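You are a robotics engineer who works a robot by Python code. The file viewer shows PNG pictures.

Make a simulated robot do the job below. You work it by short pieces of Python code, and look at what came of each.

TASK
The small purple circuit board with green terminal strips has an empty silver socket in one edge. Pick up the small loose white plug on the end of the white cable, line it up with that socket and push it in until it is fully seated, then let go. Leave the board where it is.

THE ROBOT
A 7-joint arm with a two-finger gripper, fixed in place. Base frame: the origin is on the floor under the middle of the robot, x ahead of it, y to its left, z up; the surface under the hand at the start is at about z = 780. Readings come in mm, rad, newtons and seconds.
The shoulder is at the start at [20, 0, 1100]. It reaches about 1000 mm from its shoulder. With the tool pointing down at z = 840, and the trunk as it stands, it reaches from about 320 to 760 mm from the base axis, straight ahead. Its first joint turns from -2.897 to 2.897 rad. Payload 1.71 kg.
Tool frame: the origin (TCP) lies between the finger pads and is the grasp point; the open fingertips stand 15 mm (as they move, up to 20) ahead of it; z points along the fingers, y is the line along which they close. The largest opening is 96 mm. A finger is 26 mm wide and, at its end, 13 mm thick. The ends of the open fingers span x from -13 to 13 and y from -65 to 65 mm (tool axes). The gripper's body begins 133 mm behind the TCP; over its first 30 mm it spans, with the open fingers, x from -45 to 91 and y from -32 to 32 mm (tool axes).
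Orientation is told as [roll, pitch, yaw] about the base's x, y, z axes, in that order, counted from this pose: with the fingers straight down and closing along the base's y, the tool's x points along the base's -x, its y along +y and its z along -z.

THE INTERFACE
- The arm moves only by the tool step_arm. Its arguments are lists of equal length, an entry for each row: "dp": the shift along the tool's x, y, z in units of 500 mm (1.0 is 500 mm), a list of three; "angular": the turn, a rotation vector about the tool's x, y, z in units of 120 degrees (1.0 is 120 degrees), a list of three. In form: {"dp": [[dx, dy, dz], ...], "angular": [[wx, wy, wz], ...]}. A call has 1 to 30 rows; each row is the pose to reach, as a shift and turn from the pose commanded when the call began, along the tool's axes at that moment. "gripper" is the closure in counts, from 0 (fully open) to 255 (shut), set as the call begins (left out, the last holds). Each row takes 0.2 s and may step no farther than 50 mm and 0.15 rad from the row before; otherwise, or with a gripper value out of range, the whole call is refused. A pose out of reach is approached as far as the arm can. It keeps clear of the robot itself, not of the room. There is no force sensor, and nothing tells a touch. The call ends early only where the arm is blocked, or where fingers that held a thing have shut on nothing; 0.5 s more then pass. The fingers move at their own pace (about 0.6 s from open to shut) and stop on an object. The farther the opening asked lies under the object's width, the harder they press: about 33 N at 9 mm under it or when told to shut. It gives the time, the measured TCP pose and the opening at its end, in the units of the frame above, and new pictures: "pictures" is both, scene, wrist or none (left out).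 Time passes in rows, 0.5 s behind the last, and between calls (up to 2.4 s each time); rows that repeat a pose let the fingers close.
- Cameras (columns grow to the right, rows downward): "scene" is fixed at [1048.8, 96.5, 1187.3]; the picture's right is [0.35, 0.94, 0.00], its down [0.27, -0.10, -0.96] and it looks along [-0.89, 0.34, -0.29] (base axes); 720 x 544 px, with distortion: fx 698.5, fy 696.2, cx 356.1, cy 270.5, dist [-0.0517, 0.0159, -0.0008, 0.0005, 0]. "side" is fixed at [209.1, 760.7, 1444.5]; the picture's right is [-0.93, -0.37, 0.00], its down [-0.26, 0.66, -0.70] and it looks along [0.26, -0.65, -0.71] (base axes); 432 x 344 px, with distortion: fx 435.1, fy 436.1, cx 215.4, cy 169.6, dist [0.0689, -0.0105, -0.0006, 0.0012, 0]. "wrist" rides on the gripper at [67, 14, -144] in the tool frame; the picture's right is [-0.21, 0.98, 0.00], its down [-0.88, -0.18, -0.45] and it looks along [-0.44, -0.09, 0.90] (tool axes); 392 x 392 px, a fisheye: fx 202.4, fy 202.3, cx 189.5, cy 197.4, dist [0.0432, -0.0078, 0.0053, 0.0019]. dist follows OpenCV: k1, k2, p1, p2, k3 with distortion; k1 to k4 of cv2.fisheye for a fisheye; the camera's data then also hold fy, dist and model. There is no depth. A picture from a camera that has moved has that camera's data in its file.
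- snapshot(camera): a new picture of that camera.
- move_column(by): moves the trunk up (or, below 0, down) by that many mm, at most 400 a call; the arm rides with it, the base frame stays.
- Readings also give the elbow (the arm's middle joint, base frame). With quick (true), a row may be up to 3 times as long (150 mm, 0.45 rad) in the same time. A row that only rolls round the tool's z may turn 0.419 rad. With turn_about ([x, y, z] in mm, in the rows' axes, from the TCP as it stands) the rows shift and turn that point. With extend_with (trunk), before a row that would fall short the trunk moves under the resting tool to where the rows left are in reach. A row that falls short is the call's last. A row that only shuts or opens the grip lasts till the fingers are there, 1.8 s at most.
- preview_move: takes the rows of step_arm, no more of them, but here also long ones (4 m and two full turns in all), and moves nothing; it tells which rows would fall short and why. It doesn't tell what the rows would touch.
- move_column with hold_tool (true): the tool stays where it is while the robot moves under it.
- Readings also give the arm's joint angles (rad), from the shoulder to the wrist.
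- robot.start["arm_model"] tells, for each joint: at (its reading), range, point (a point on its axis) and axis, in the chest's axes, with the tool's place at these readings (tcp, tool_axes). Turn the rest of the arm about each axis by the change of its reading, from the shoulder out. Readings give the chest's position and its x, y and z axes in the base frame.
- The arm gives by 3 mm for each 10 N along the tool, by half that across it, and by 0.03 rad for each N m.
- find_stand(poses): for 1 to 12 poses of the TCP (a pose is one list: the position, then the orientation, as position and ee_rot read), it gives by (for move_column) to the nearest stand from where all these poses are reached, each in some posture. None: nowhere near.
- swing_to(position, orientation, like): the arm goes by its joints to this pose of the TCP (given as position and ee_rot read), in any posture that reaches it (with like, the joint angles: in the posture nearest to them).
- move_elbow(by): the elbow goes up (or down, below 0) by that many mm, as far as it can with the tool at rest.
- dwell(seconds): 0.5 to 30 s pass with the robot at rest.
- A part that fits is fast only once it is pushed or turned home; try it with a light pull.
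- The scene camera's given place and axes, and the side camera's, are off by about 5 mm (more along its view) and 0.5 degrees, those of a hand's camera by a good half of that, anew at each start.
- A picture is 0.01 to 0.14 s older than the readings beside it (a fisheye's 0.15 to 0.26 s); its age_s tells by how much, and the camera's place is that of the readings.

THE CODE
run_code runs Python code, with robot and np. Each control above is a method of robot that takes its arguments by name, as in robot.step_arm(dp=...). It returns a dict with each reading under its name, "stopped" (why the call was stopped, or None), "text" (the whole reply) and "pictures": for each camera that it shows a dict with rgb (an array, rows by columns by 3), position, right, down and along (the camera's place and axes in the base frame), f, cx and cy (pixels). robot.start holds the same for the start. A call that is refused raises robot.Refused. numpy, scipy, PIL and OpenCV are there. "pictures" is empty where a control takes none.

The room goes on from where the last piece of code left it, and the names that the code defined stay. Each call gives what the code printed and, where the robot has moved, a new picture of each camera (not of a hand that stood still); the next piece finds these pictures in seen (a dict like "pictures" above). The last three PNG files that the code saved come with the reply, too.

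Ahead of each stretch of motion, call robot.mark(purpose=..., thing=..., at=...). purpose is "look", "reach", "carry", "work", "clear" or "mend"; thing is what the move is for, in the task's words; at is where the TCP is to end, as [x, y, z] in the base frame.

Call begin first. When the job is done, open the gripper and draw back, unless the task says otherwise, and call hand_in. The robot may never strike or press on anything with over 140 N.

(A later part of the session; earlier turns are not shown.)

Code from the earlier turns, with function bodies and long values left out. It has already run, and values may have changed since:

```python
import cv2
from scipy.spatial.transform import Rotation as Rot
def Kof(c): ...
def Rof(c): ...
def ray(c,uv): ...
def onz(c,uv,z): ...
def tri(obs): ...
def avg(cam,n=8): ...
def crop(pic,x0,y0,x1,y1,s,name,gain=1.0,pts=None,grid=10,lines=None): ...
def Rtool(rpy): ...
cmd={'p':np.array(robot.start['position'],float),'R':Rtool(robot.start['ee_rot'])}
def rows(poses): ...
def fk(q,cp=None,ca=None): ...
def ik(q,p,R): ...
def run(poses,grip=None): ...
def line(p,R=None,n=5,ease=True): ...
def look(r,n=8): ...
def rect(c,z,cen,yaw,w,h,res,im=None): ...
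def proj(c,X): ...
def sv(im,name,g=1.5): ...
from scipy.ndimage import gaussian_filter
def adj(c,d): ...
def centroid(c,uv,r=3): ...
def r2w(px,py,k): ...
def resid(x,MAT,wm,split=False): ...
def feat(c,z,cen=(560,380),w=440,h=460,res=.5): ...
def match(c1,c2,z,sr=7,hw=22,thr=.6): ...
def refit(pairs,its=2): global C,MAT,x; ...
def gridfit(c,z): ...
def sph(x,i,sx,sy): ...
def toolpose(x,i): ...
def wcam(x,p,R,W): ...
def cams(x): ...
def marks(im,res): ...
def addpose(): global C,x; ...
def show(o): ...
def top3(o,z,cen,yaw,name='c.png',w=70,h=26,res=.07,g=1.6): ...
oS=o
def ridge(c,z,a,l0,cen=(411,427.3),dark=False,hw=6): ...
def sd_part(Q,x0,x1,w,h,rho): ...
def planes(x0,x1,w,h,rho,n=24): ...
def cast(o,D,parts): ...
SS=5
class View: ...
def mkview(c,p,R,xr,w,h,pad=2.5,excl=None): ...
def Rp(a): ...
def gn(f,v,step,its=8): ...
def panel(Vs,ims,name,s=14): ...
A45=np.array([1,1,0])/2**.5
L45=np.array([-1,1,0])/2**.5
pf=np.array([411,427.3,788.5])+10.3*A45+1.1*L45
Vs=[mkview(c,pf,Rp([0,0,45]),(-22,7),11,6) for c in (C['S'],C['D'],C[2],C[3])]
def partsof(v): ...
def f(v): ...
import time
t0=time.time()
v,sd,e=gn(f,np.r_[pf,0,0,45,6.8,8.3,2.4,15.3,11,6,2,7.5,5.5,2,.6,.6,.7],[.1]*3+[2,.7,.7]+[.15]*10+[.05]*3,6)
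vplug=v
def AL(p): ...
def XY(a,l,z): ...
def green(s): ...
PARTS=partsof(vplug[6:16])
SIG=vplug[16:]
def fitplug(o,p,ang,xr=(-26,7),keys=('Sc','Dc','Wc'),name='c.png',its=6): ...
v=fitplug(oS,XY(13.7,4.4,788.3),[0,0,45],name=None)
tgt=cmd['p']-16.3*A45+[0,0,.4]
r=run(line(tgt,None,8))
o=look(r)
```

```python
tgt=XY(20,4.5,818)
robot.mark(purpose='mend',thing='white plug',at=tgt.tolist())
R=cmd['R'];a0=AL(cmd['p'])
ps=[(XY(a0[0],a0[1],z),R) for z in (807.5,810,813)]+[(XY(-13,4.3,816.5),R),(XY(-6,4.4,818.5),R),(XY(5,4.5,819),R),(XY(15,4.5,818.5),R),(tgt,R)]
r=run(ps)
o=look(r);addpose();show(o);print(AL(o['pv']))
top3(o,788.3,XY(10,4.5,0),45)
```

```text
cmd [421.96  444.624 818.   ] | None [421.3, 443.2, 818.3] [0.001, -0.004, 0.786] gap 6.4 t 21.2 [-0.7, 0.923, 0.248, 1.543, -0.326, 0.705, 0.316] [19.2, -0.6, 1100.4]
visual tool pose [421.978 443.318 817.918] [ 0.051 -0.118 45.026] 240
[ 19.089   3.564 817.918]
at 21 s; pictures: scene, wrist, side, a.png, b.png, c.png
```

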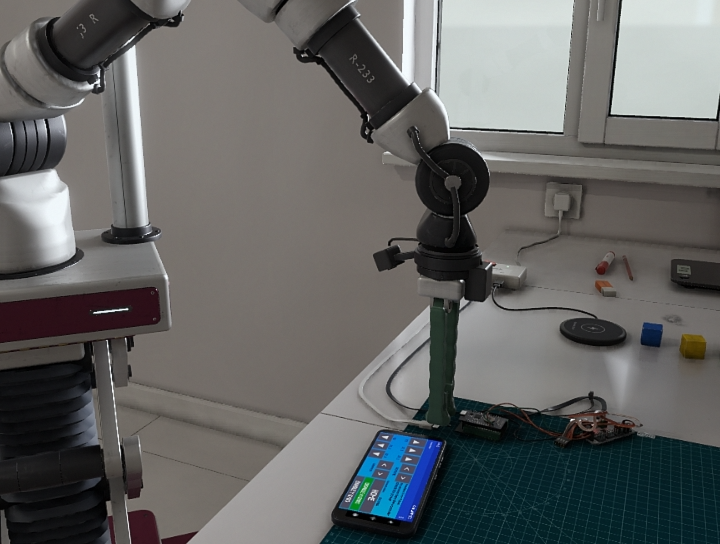

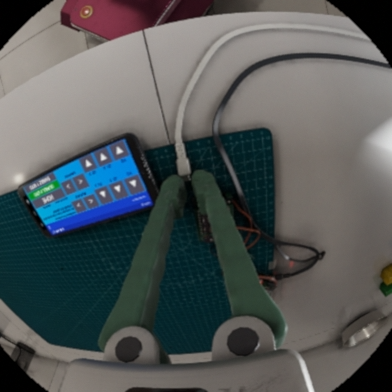

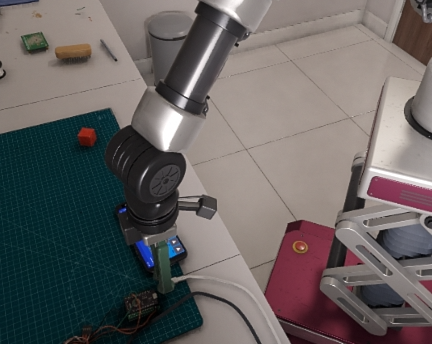

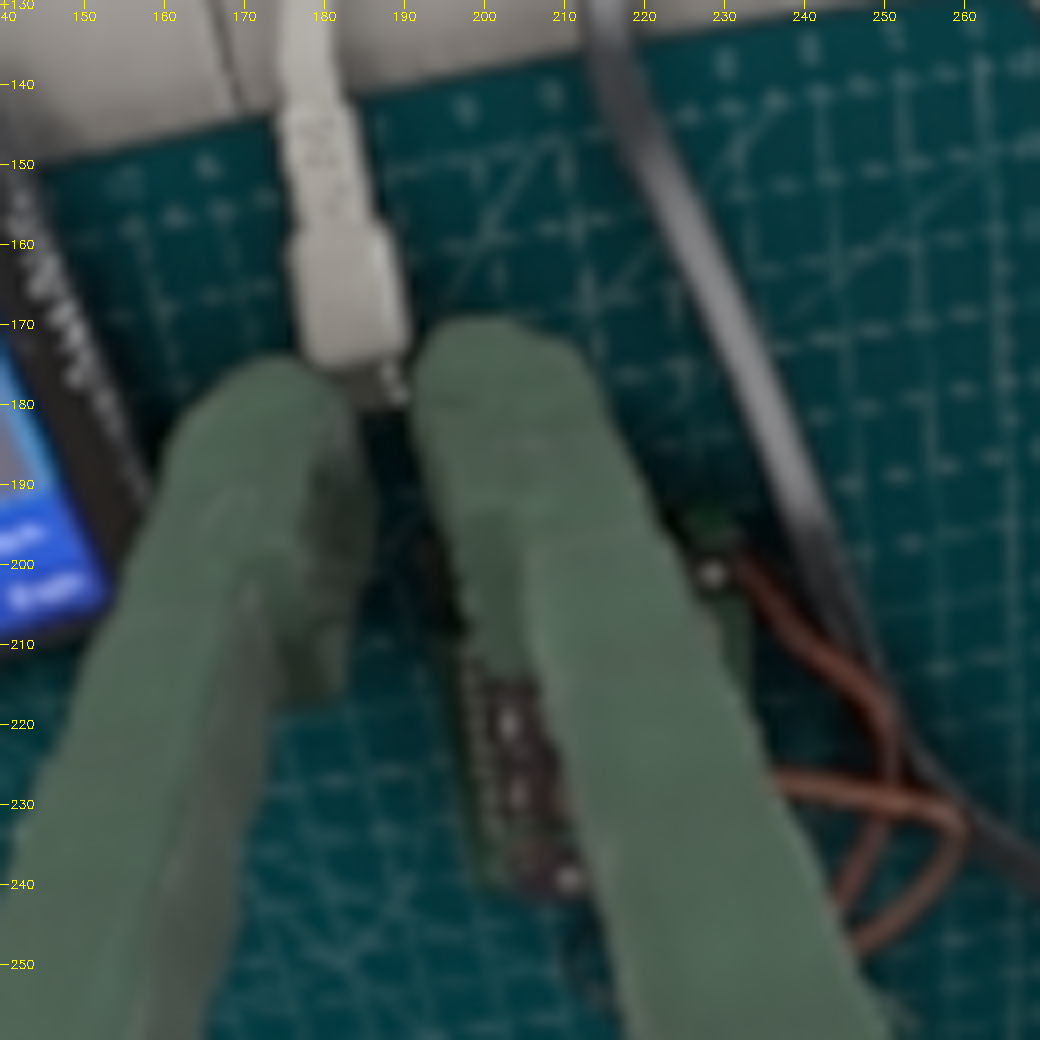

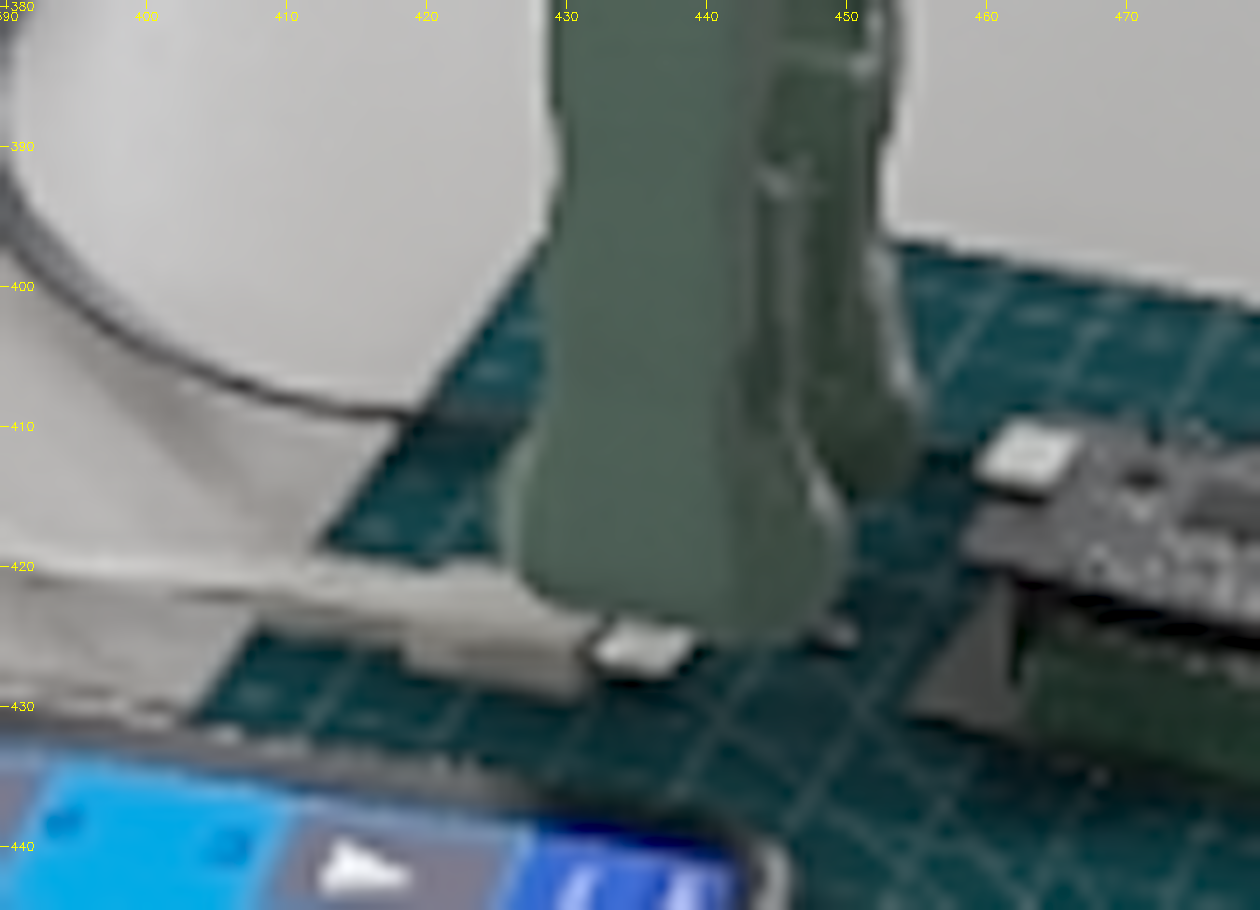

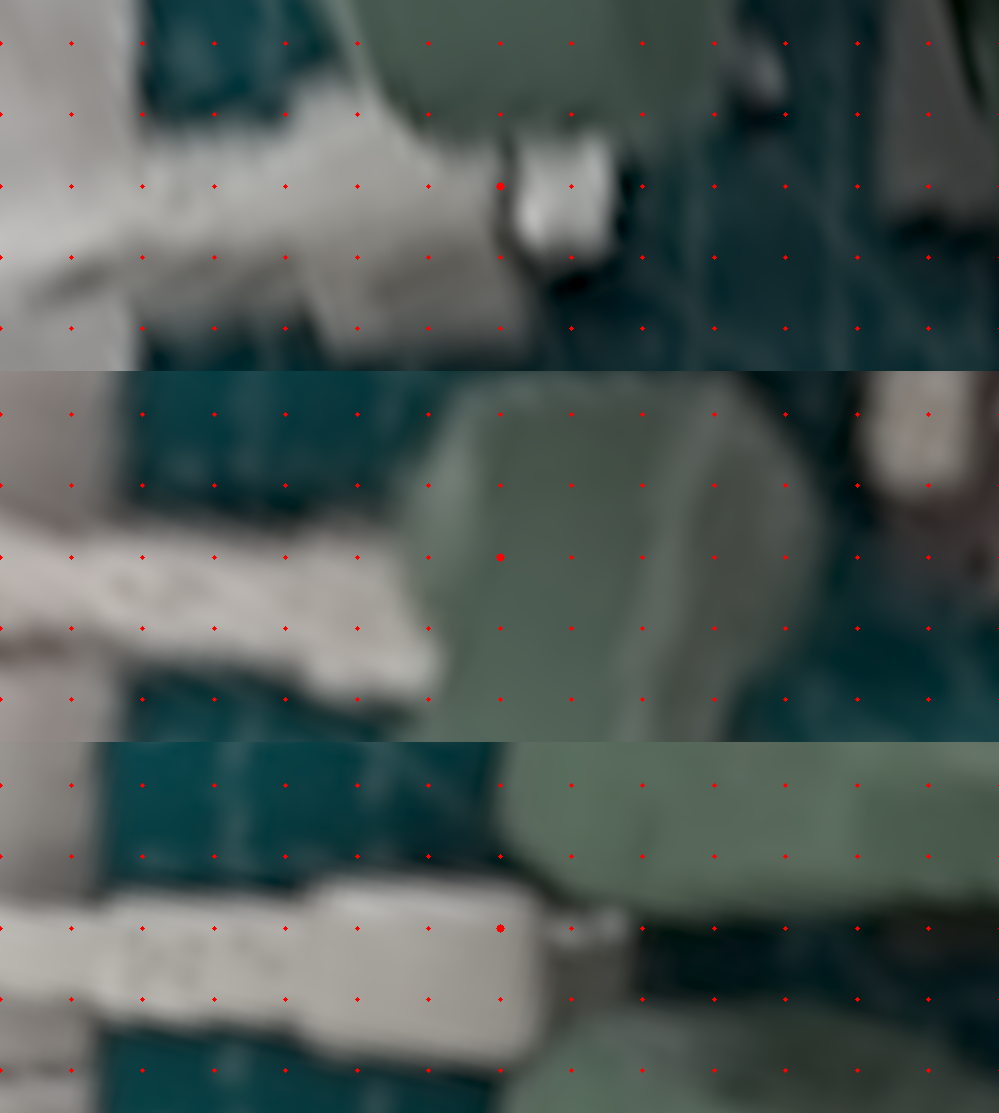

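```python
v=fitplug(o,XY(10.5,1.4,788.3),[0,0,43.5],name=None)
fa=AL(v[:3])
Rpush=Rtool(np.radians([0,-12,45]));RS=np.array([7.2,0,13.4])
tgt=XY(fa[0]+7.5,fa[1]+.1,792.8)-Rpush@RS
robot.mark(purpose='mend',thing='white plug',at=tgt.tolist())
r=run(line(tgt,Rpush,7),grip=241)
o=look(r);addpose();show(o);print(AL(o['pv']+o['Rv']@RS))
```

```text
plug face [417.439 435.578 789.008  -2.752  -3.088  42.866] AL [ 10.406   1.3   789.008] sd [0.063 0.062 0.106 1.003 0.363 0.248] 11.3
cmd [425.681 443.962 807.404] | None [425.5, 442.9, 806.6] [0.003, -0.208, 0.783] gap 6.4 t 23.0 [-0.754, 0.862, 0.145, 1.744, -0.387, 0.346, 0.403] [19.4, -0.7, 1100.4]
visual tool pose [425.894 443.01  807.385] [  0.286 -11.883  44.962] 198
[ 17.354   0.647 792.789]
at 23 s; pictures: scene, wrist, side, a.png, b.png, c.png
```

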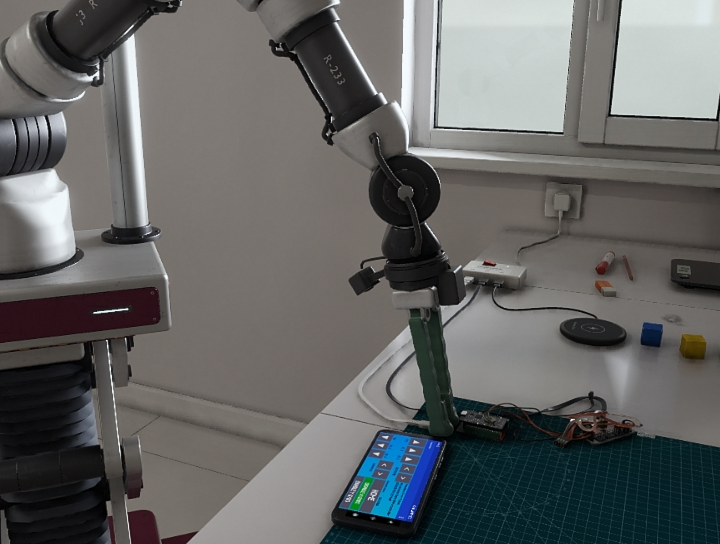

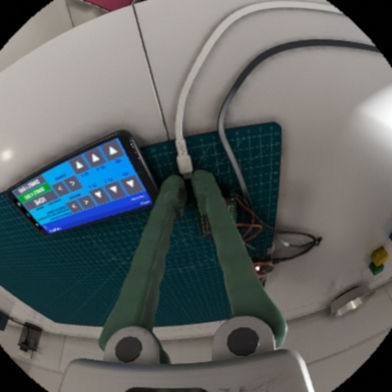

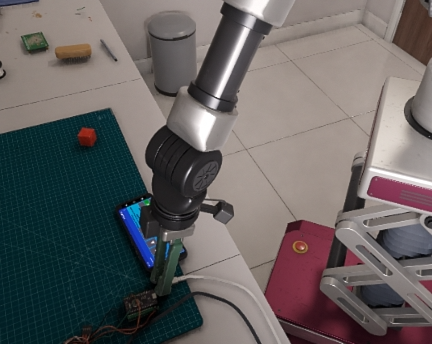

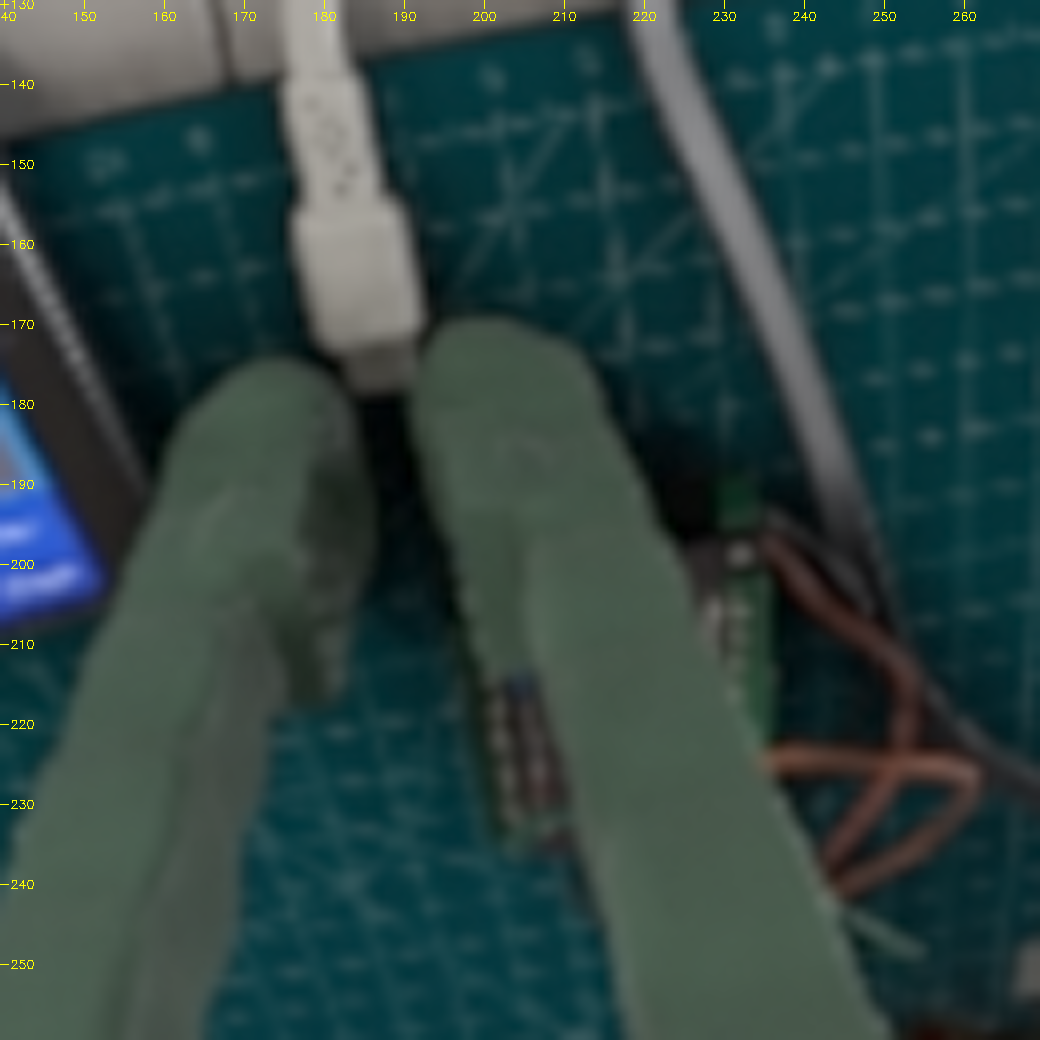

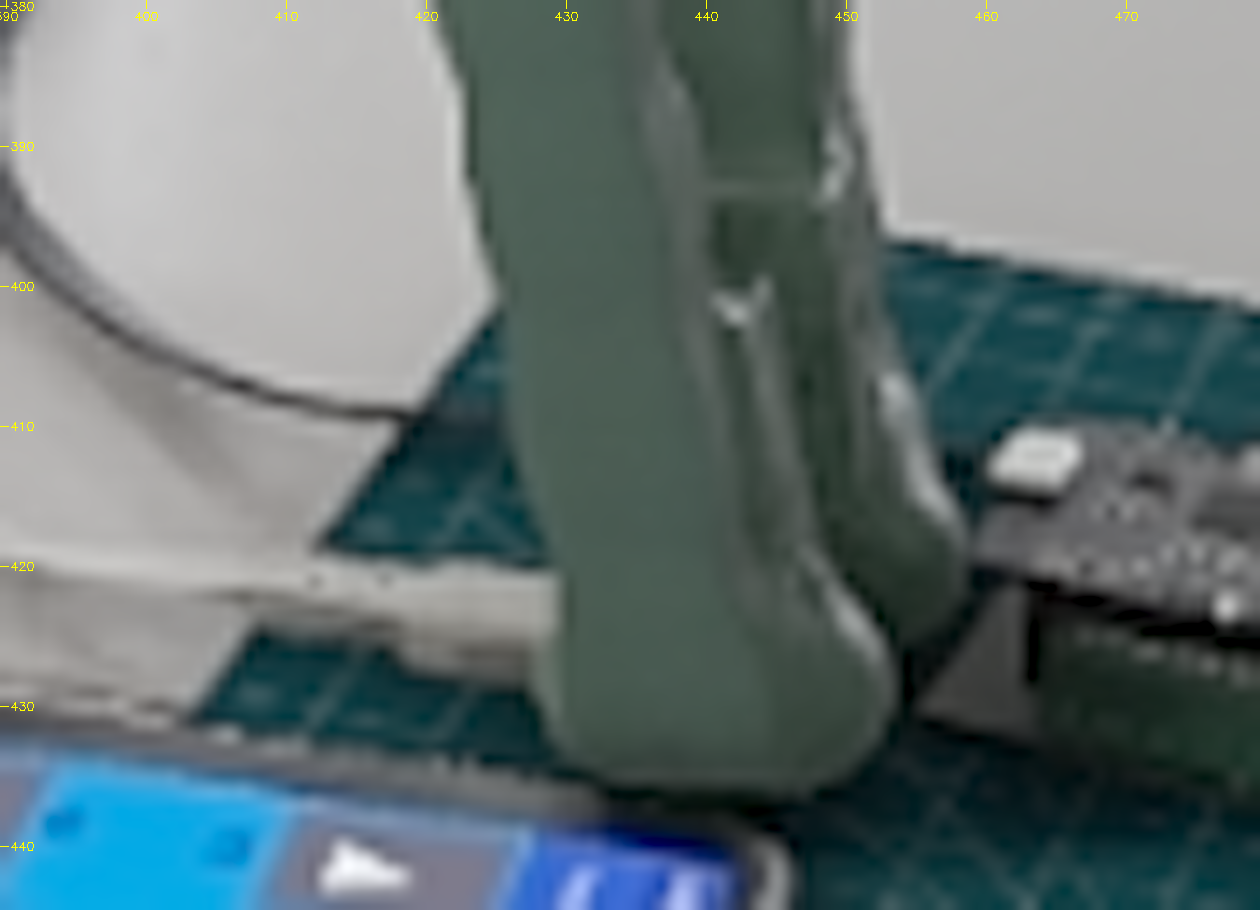

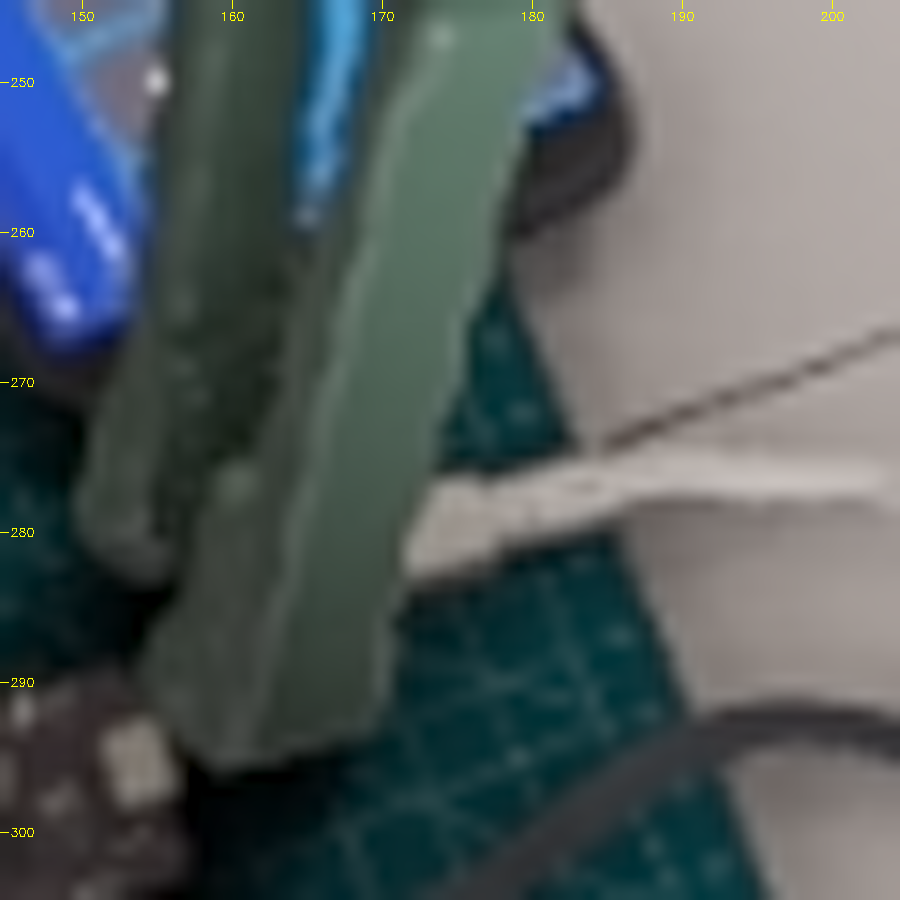

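```python
tgt=cmd['p']-15.3*A45+.8*L45
robot.mark(purpose='mend',thing='white plug',at=tgt.tolist())
r=run(line(tgt,None,8))
o=look(r);addpose();show(o);print(AL(o['pv']+o['Rv']@RS))
top3(o,788.3,XY(-17.8,1.3,0),45)
```

```text
cmd [414.297 433.709 807.404] | None [414.7, 433.0, 809.0] [-0.002, -0.215, 0.784] gap 5.7 t 24.8 [-0.777, 0.838, 0.119, 1.805, -0.393, 0.302, 0.424] [19.3, -0.7, 1100.4]
visual tool pose [414.759 433.534 807.834] [  0.026 -12.232  44.968] 179
[  2.868   1.758 793.212]
at 25 s; pictures: scene, wrist, side, a.png, b.png, c.png
```

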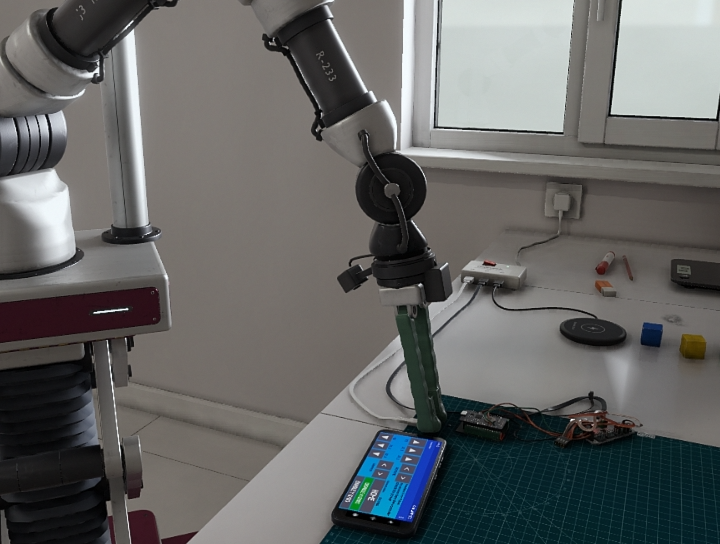

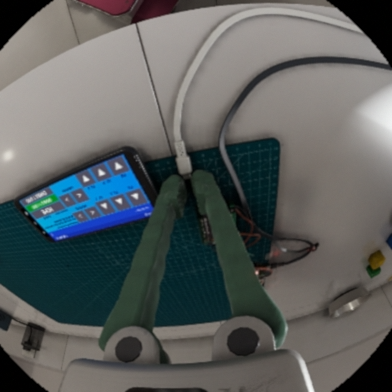

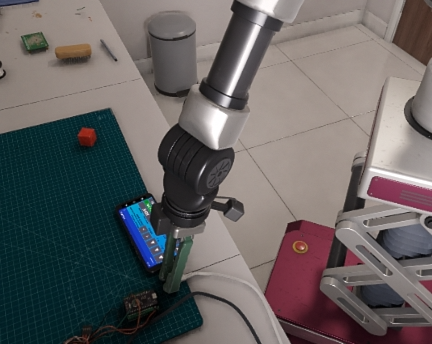

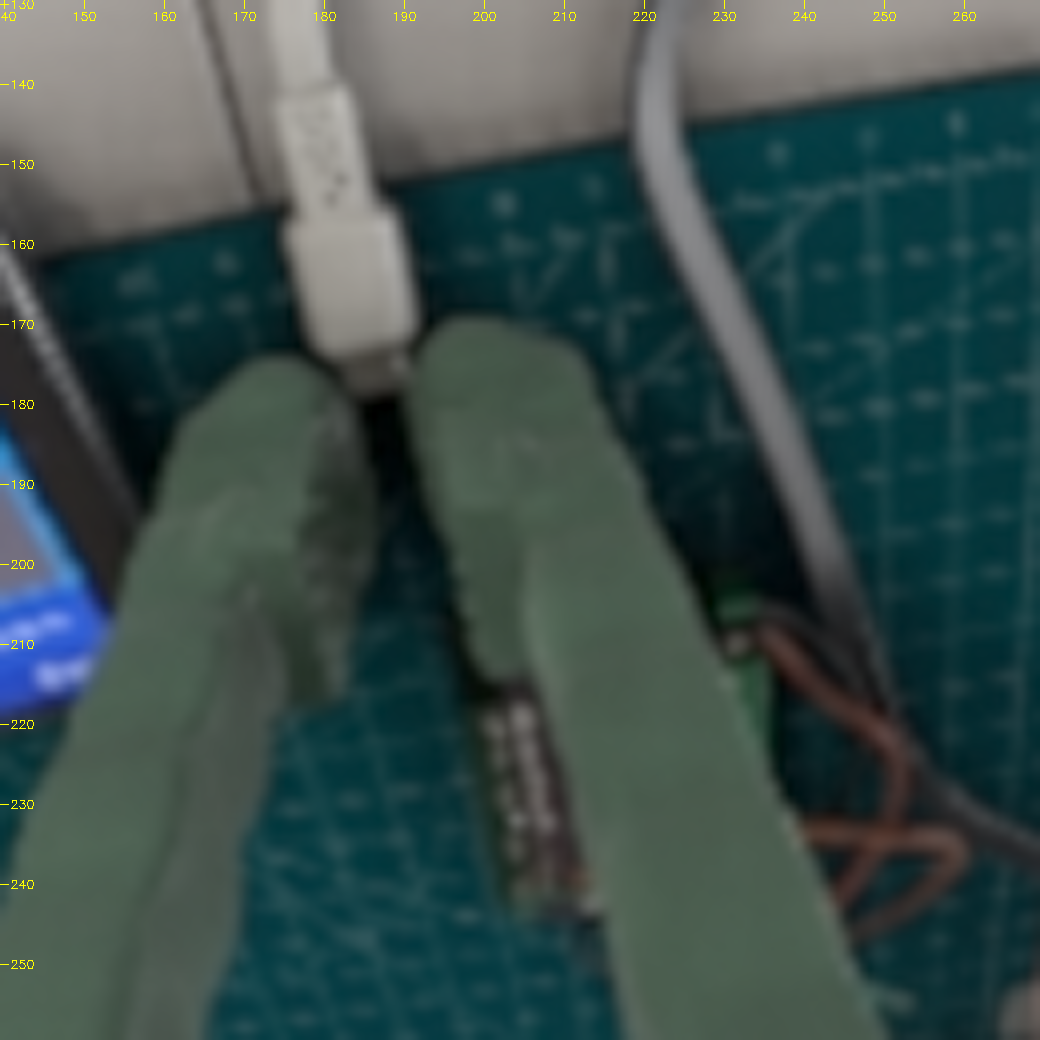

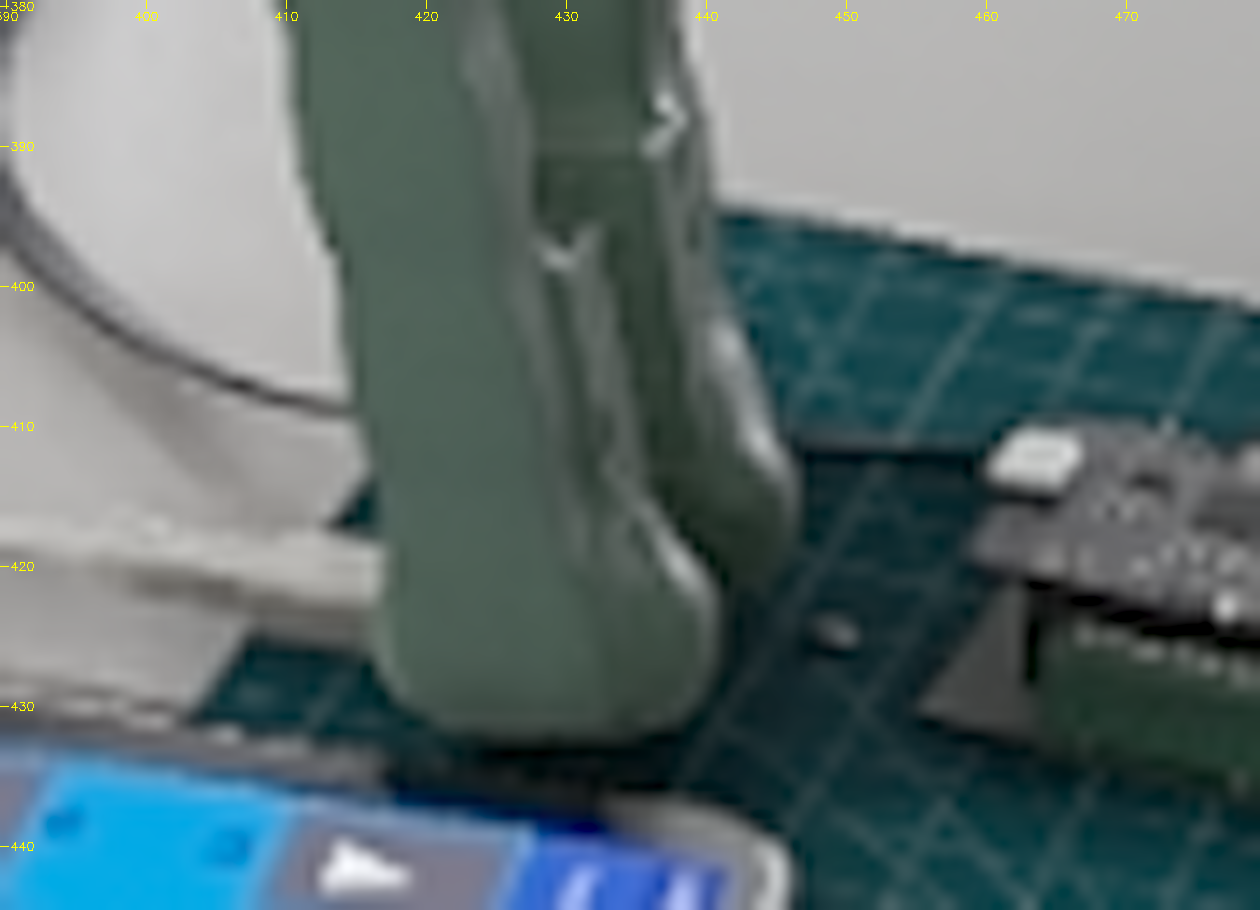

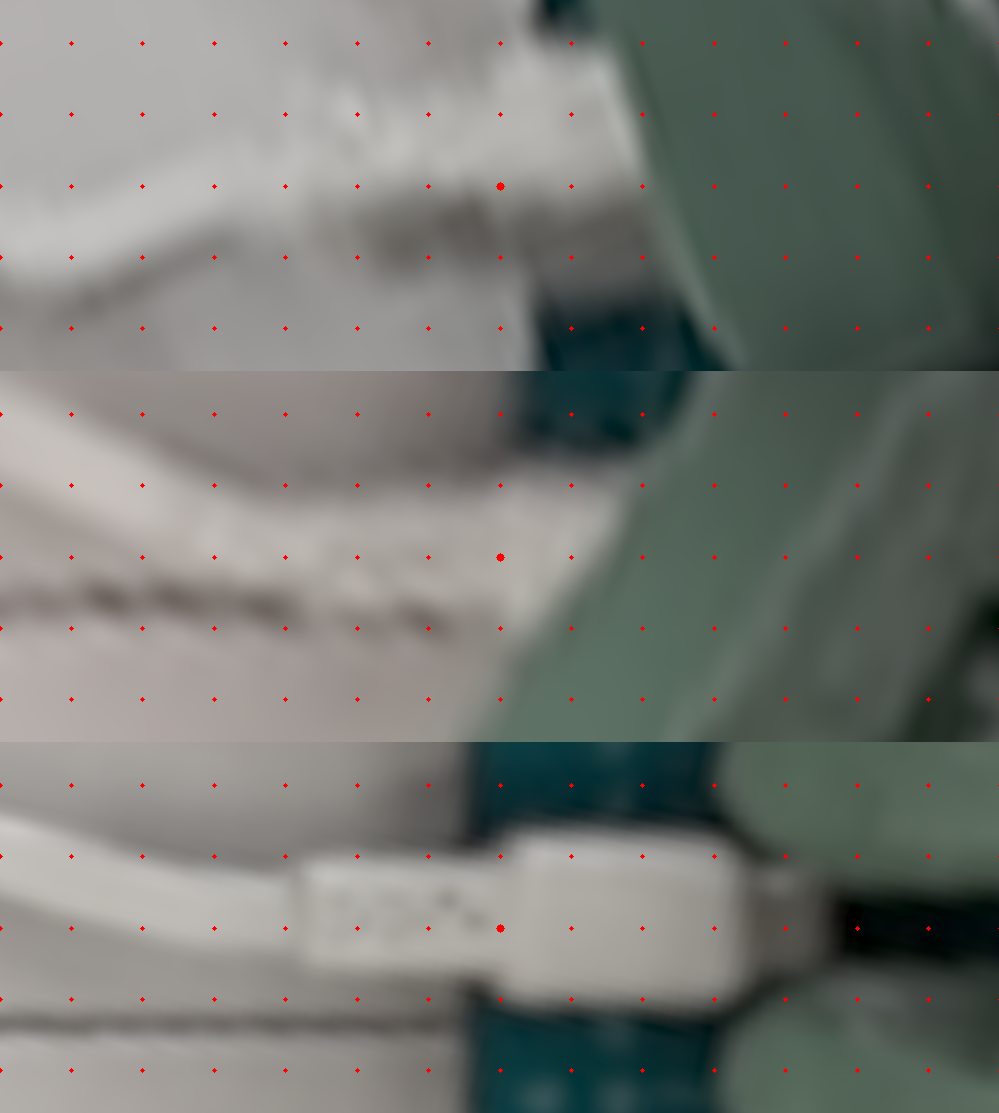

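```python
robot.mark(purpose='mend',thing='white plug',at=XY(-31.8,2.2,803).tolist())
r=run(line(cmd['p']-1.2*A45,None,1))
Rv45=Rtool(np.radians([0,0,45]));a0=AL(cmd['p'])
def RR(p,y=45,ro=0): return Rtool(np.radians([ro,p,y]))
ps=[(XY(a0[0]+.7,a0[1],a0[2]+2),RR(-12)),(XY(a0[0]+.5,a0[1],813.5),RR(-11)),(XY(3,2.2,817.5),RR(-9)),(XY(-6,2.2,819),RR(-6)),(XY(-17,2.2,818.5),RR(-3)),(XY(-27,2.2,815.5),RR(-1)),(XY(-31.3,2.2,811),RR(0)),(XY(-32,2.2,806),RR(0)),(XY(-31.9,2.2,802.3),RR(0)),(XY(-31.7,2.2,800.6),RR(0))]
r=run(ps,grip=212)
o=look(r);addpose();print(AL(o['pv']))
def show(o,dx=0):
    crop(o['W'],140,130,270,260,8,'a.png',1.4)
    crop(o['S'],390+dx,380,480+dx,445,14,'b.png',1.7)
show(o,-25)
top3(o,788.3,XY(-26.8,2.2,0),45)
```

```text
cmd [413.448 432.86  807.404] | None [414.0, 433.1, 806.7] [-0.002, -0.215, 0.784] gap 5.7 t 25.5 [-0.778, 0.836, 0.117, 1.808, -0.393, 0.298, 0.426] [19.2, -0.6, 1100.4]
cmd [387.029 406.44  800.6  ] | None [386.5, 406.4, 798.9] [0.004, -0.002, 0.785] gap 16.2 t 27.8 [-0.707, 0.869, 0.216, 1.749, -0.34, 0.546, 0.356] [19.3, -0.7, 1100.4]
visual tool pose [386.161 406.908 801.188] [ 0.224 -0.191 44.837] 203
[-31.984   3.145 801.188]
at 28 s; pictures: scene, wrist, side, a.png, b.png, c.png
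```

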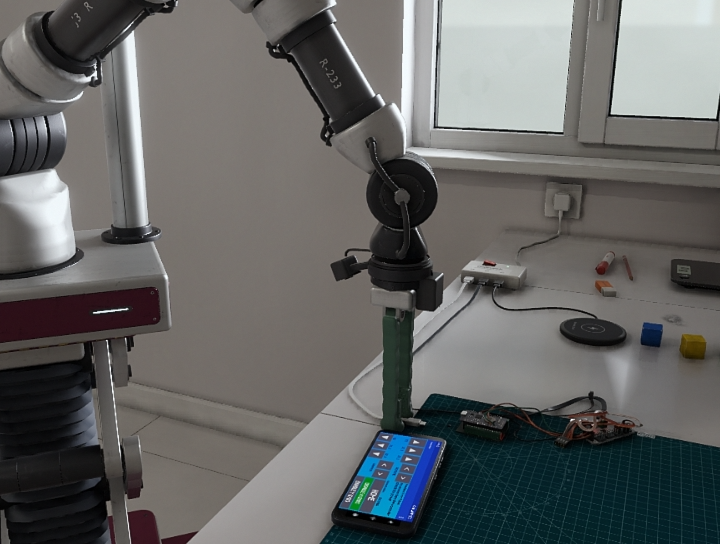

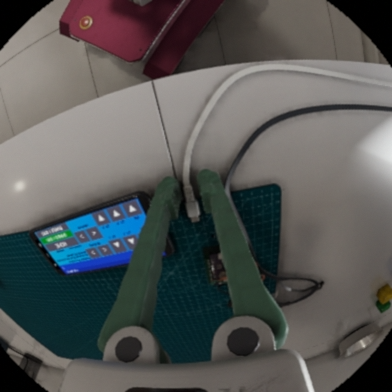

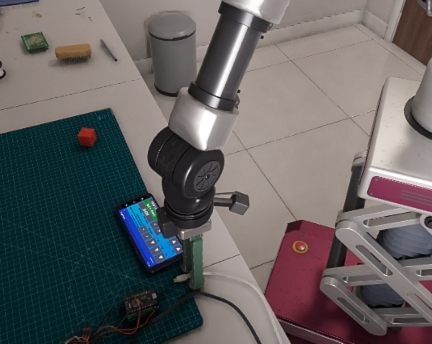

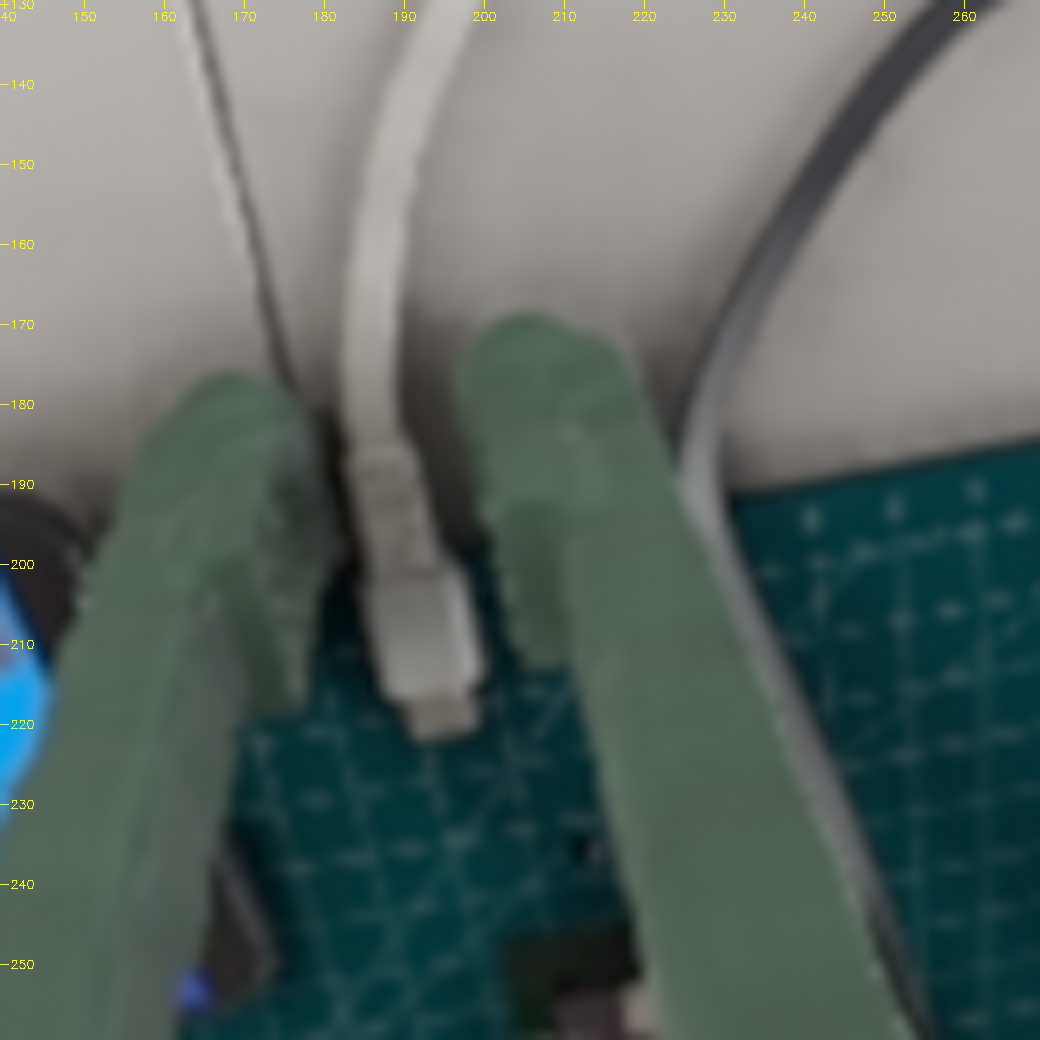

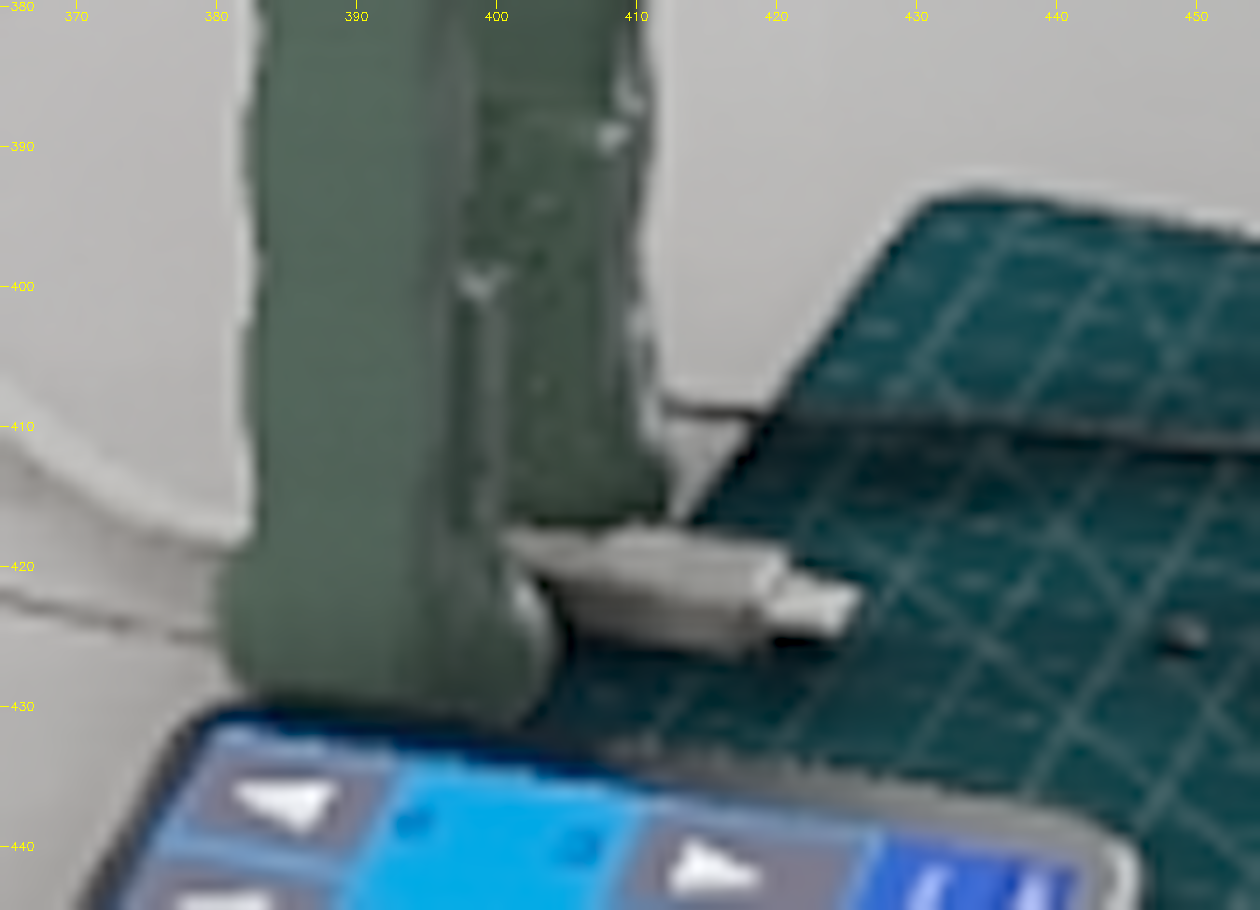

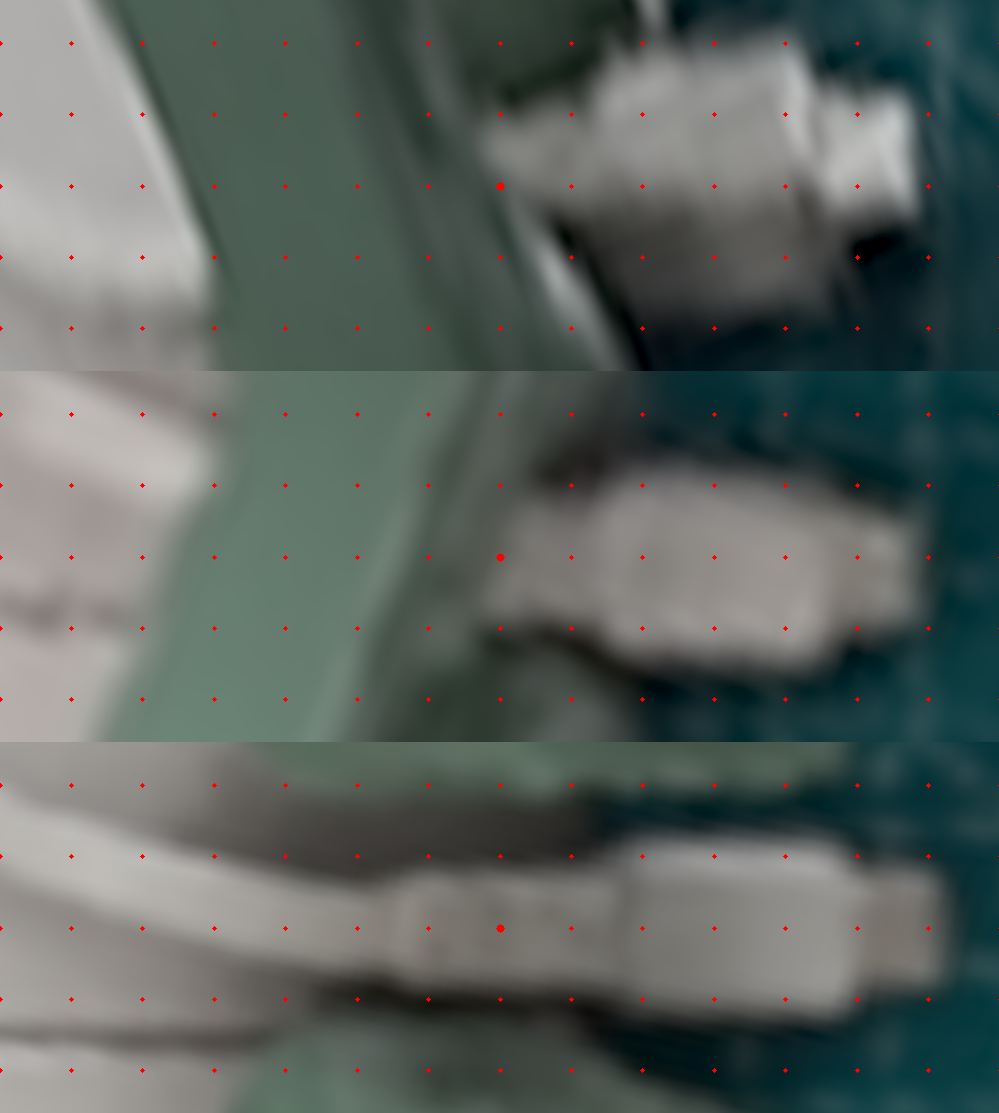

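```python
v=fitplug(o,XY(-4.2,2.0,789),[0,-3,44.5],xr=(-11,7),name='c.png')
for k in ('Sc','Dc','Wc'):
    print(k,[proj(o[k],o['pv']+o['Rv']@[sx*7.2,sy*15.7,13.4])[0] for sx in (-1,1) for sy in (-1,1)])
def wire(c,v,parts=None):
    L=[];R=Rp(v[3:6])
    for x0,x1,w,h,_ in (parts or PARTS):
        q=lambda a,b,d: proj(c,v[:3]+R@[a,b*w/2,d*h/2])[0]
        for b in (-1,1):
            for d in (-1,1): L.append((q(x0,b,d),q(x1,b,d)))
        for a in (x0,x1):
            L+=[(q(a,-1,1),q(a,1,1)),(q(a,-1,-1),q(a,-1,1)),(q(a,1,-1),q(a,1,1))]
    return L
crop(o['S'],380,405,435,440,22,'b.png',1.7,lines=wire(o['Sc'],v))
crop(o['W'],165,170,215,230,16,'a.png',1.7,lines=wire(o['Wc'],v))
```

```text
plug face [406.868 426.065 788.955  -1.565  -1.492  44.054] AL [ -3.795   2.049 788.955] sd [0.047 0.044 0.034 0.541 0.286 0.268] 5.7
Sc [array([397.809, 425.661]), array([407.258, 413.345]), array([385.955, 423.094]), array([395.735, 410.947])]
Dc [array([185.567, 268.307]), array([192.185, 283.486]), array([193.404, 265.409]), array([200.208, 280.417])]
Wc [array([173.038, 197.727]), array([207.504, 191.202]), array([169.101, 183.233]), array([204.674, 176.257])]
at 28 s; pictures: c.png, b.png, a.png
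```

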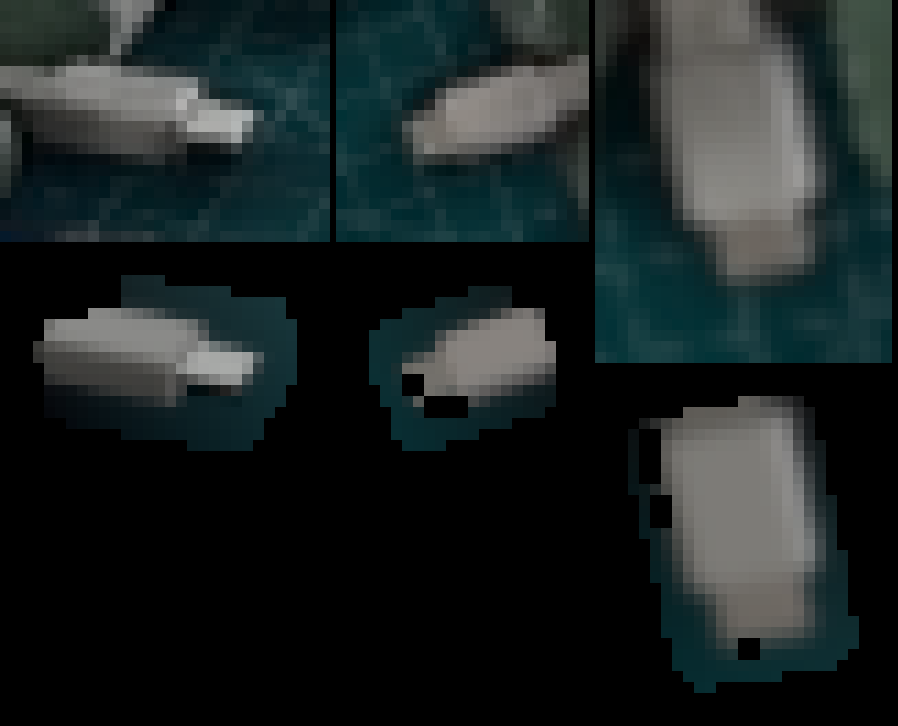

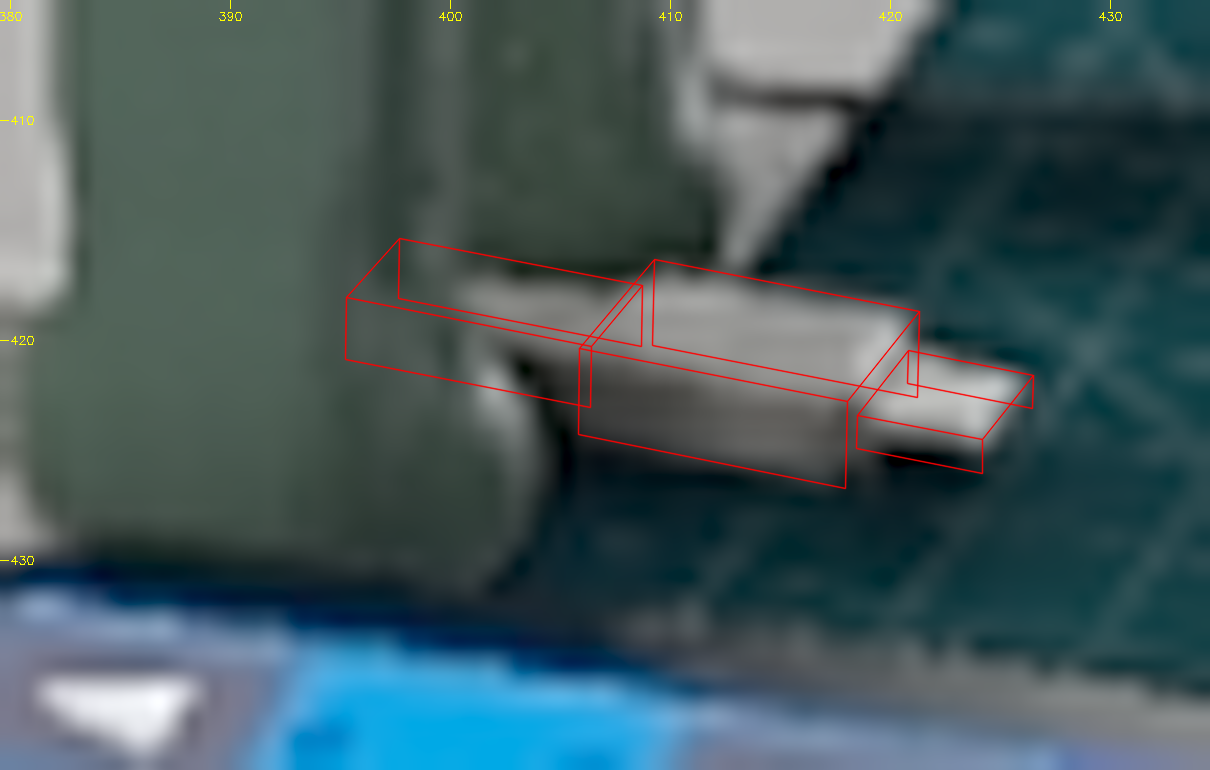

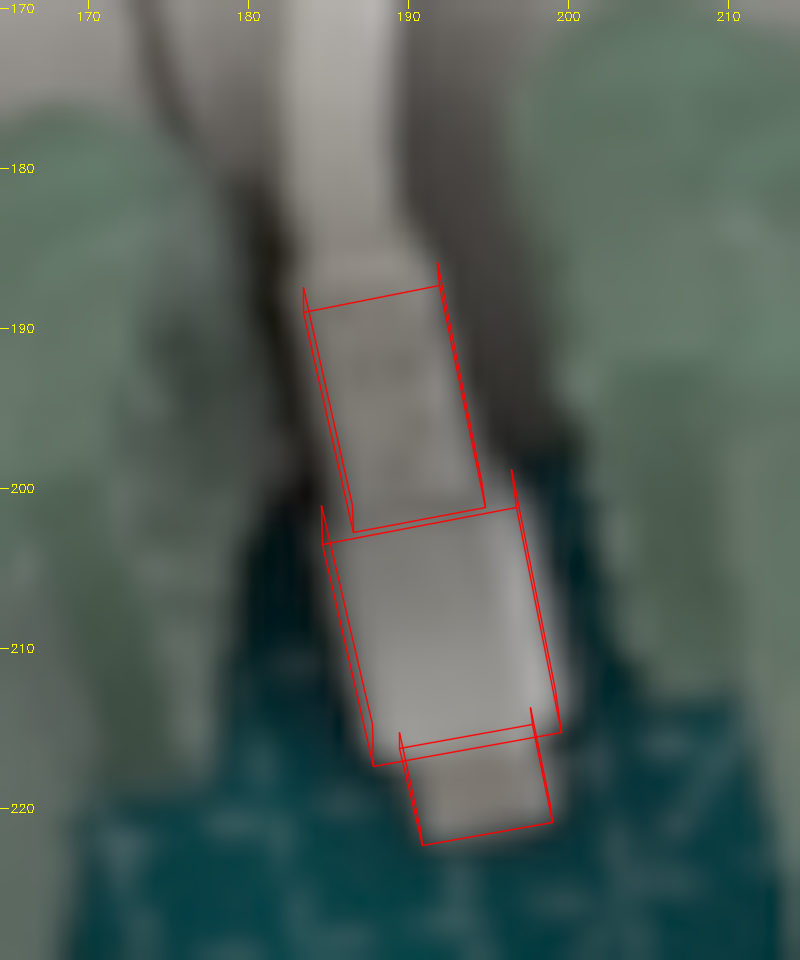

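```python
tgt=cmd['p']+.7*A45-.7*L45+[0,0,-1.1]
robot.mark(purpose='reach',thing='white plug',at=tgt.tolist())
r=run(line(tgt,None,2))
o=look(r,3);addpose();print(AL(o['pv']))
r=run(line(cmd['p'],None,1),grip=246)
o=look(r);addpose();print(AL(o['pv']))
show(o,-25)
top3(o,788.3,XY(-26.8,2.2,0),45)
v=fitplug(o,v[:3],v[3:6],xr=(-11,7),name=None)
```

```text
cmd [388.019 406.44  799.5  ] | None [386.8, 406.5, 798.8] [0.002, -0.005, 0.783] gap 16.2 t 28.4 [-0.707, 0.871, 0.216, 1.749, -0.34, 0.546, 0.356] [19.2, -0.7, 1100.4]
visual tool pose [386.782 406.276 800.313] [ 0.267 -0.221 44.891] 199
[-31.991   2.259 800.313]
cmd [388.019 406.44  799.5  ] | None [387.0, 406.9, 798.6] [0.002, -0.003, 0.783] gap 7.1 t 29.4 [-0.707, 0.871, 0.216, 1.745, -0.339, 0.55, 0.356] [19.2, -0.7, 1100.4]
visual tool pose [387.029 406.568 799.997] [ 0.23  -0.131 44.801] 204
[-31.61    2.291 799.997]
plug face [406.199 426.709 789.64   -0.646  -2.77   44.8  ] AL [ -3.813   2.977 789.64 ] sd [0.054 0.048 0.034 0.564 0.295 0.352] 6.2
at 29 s; pictures: scene, wrist, side, a.png, b.png, c.png
```

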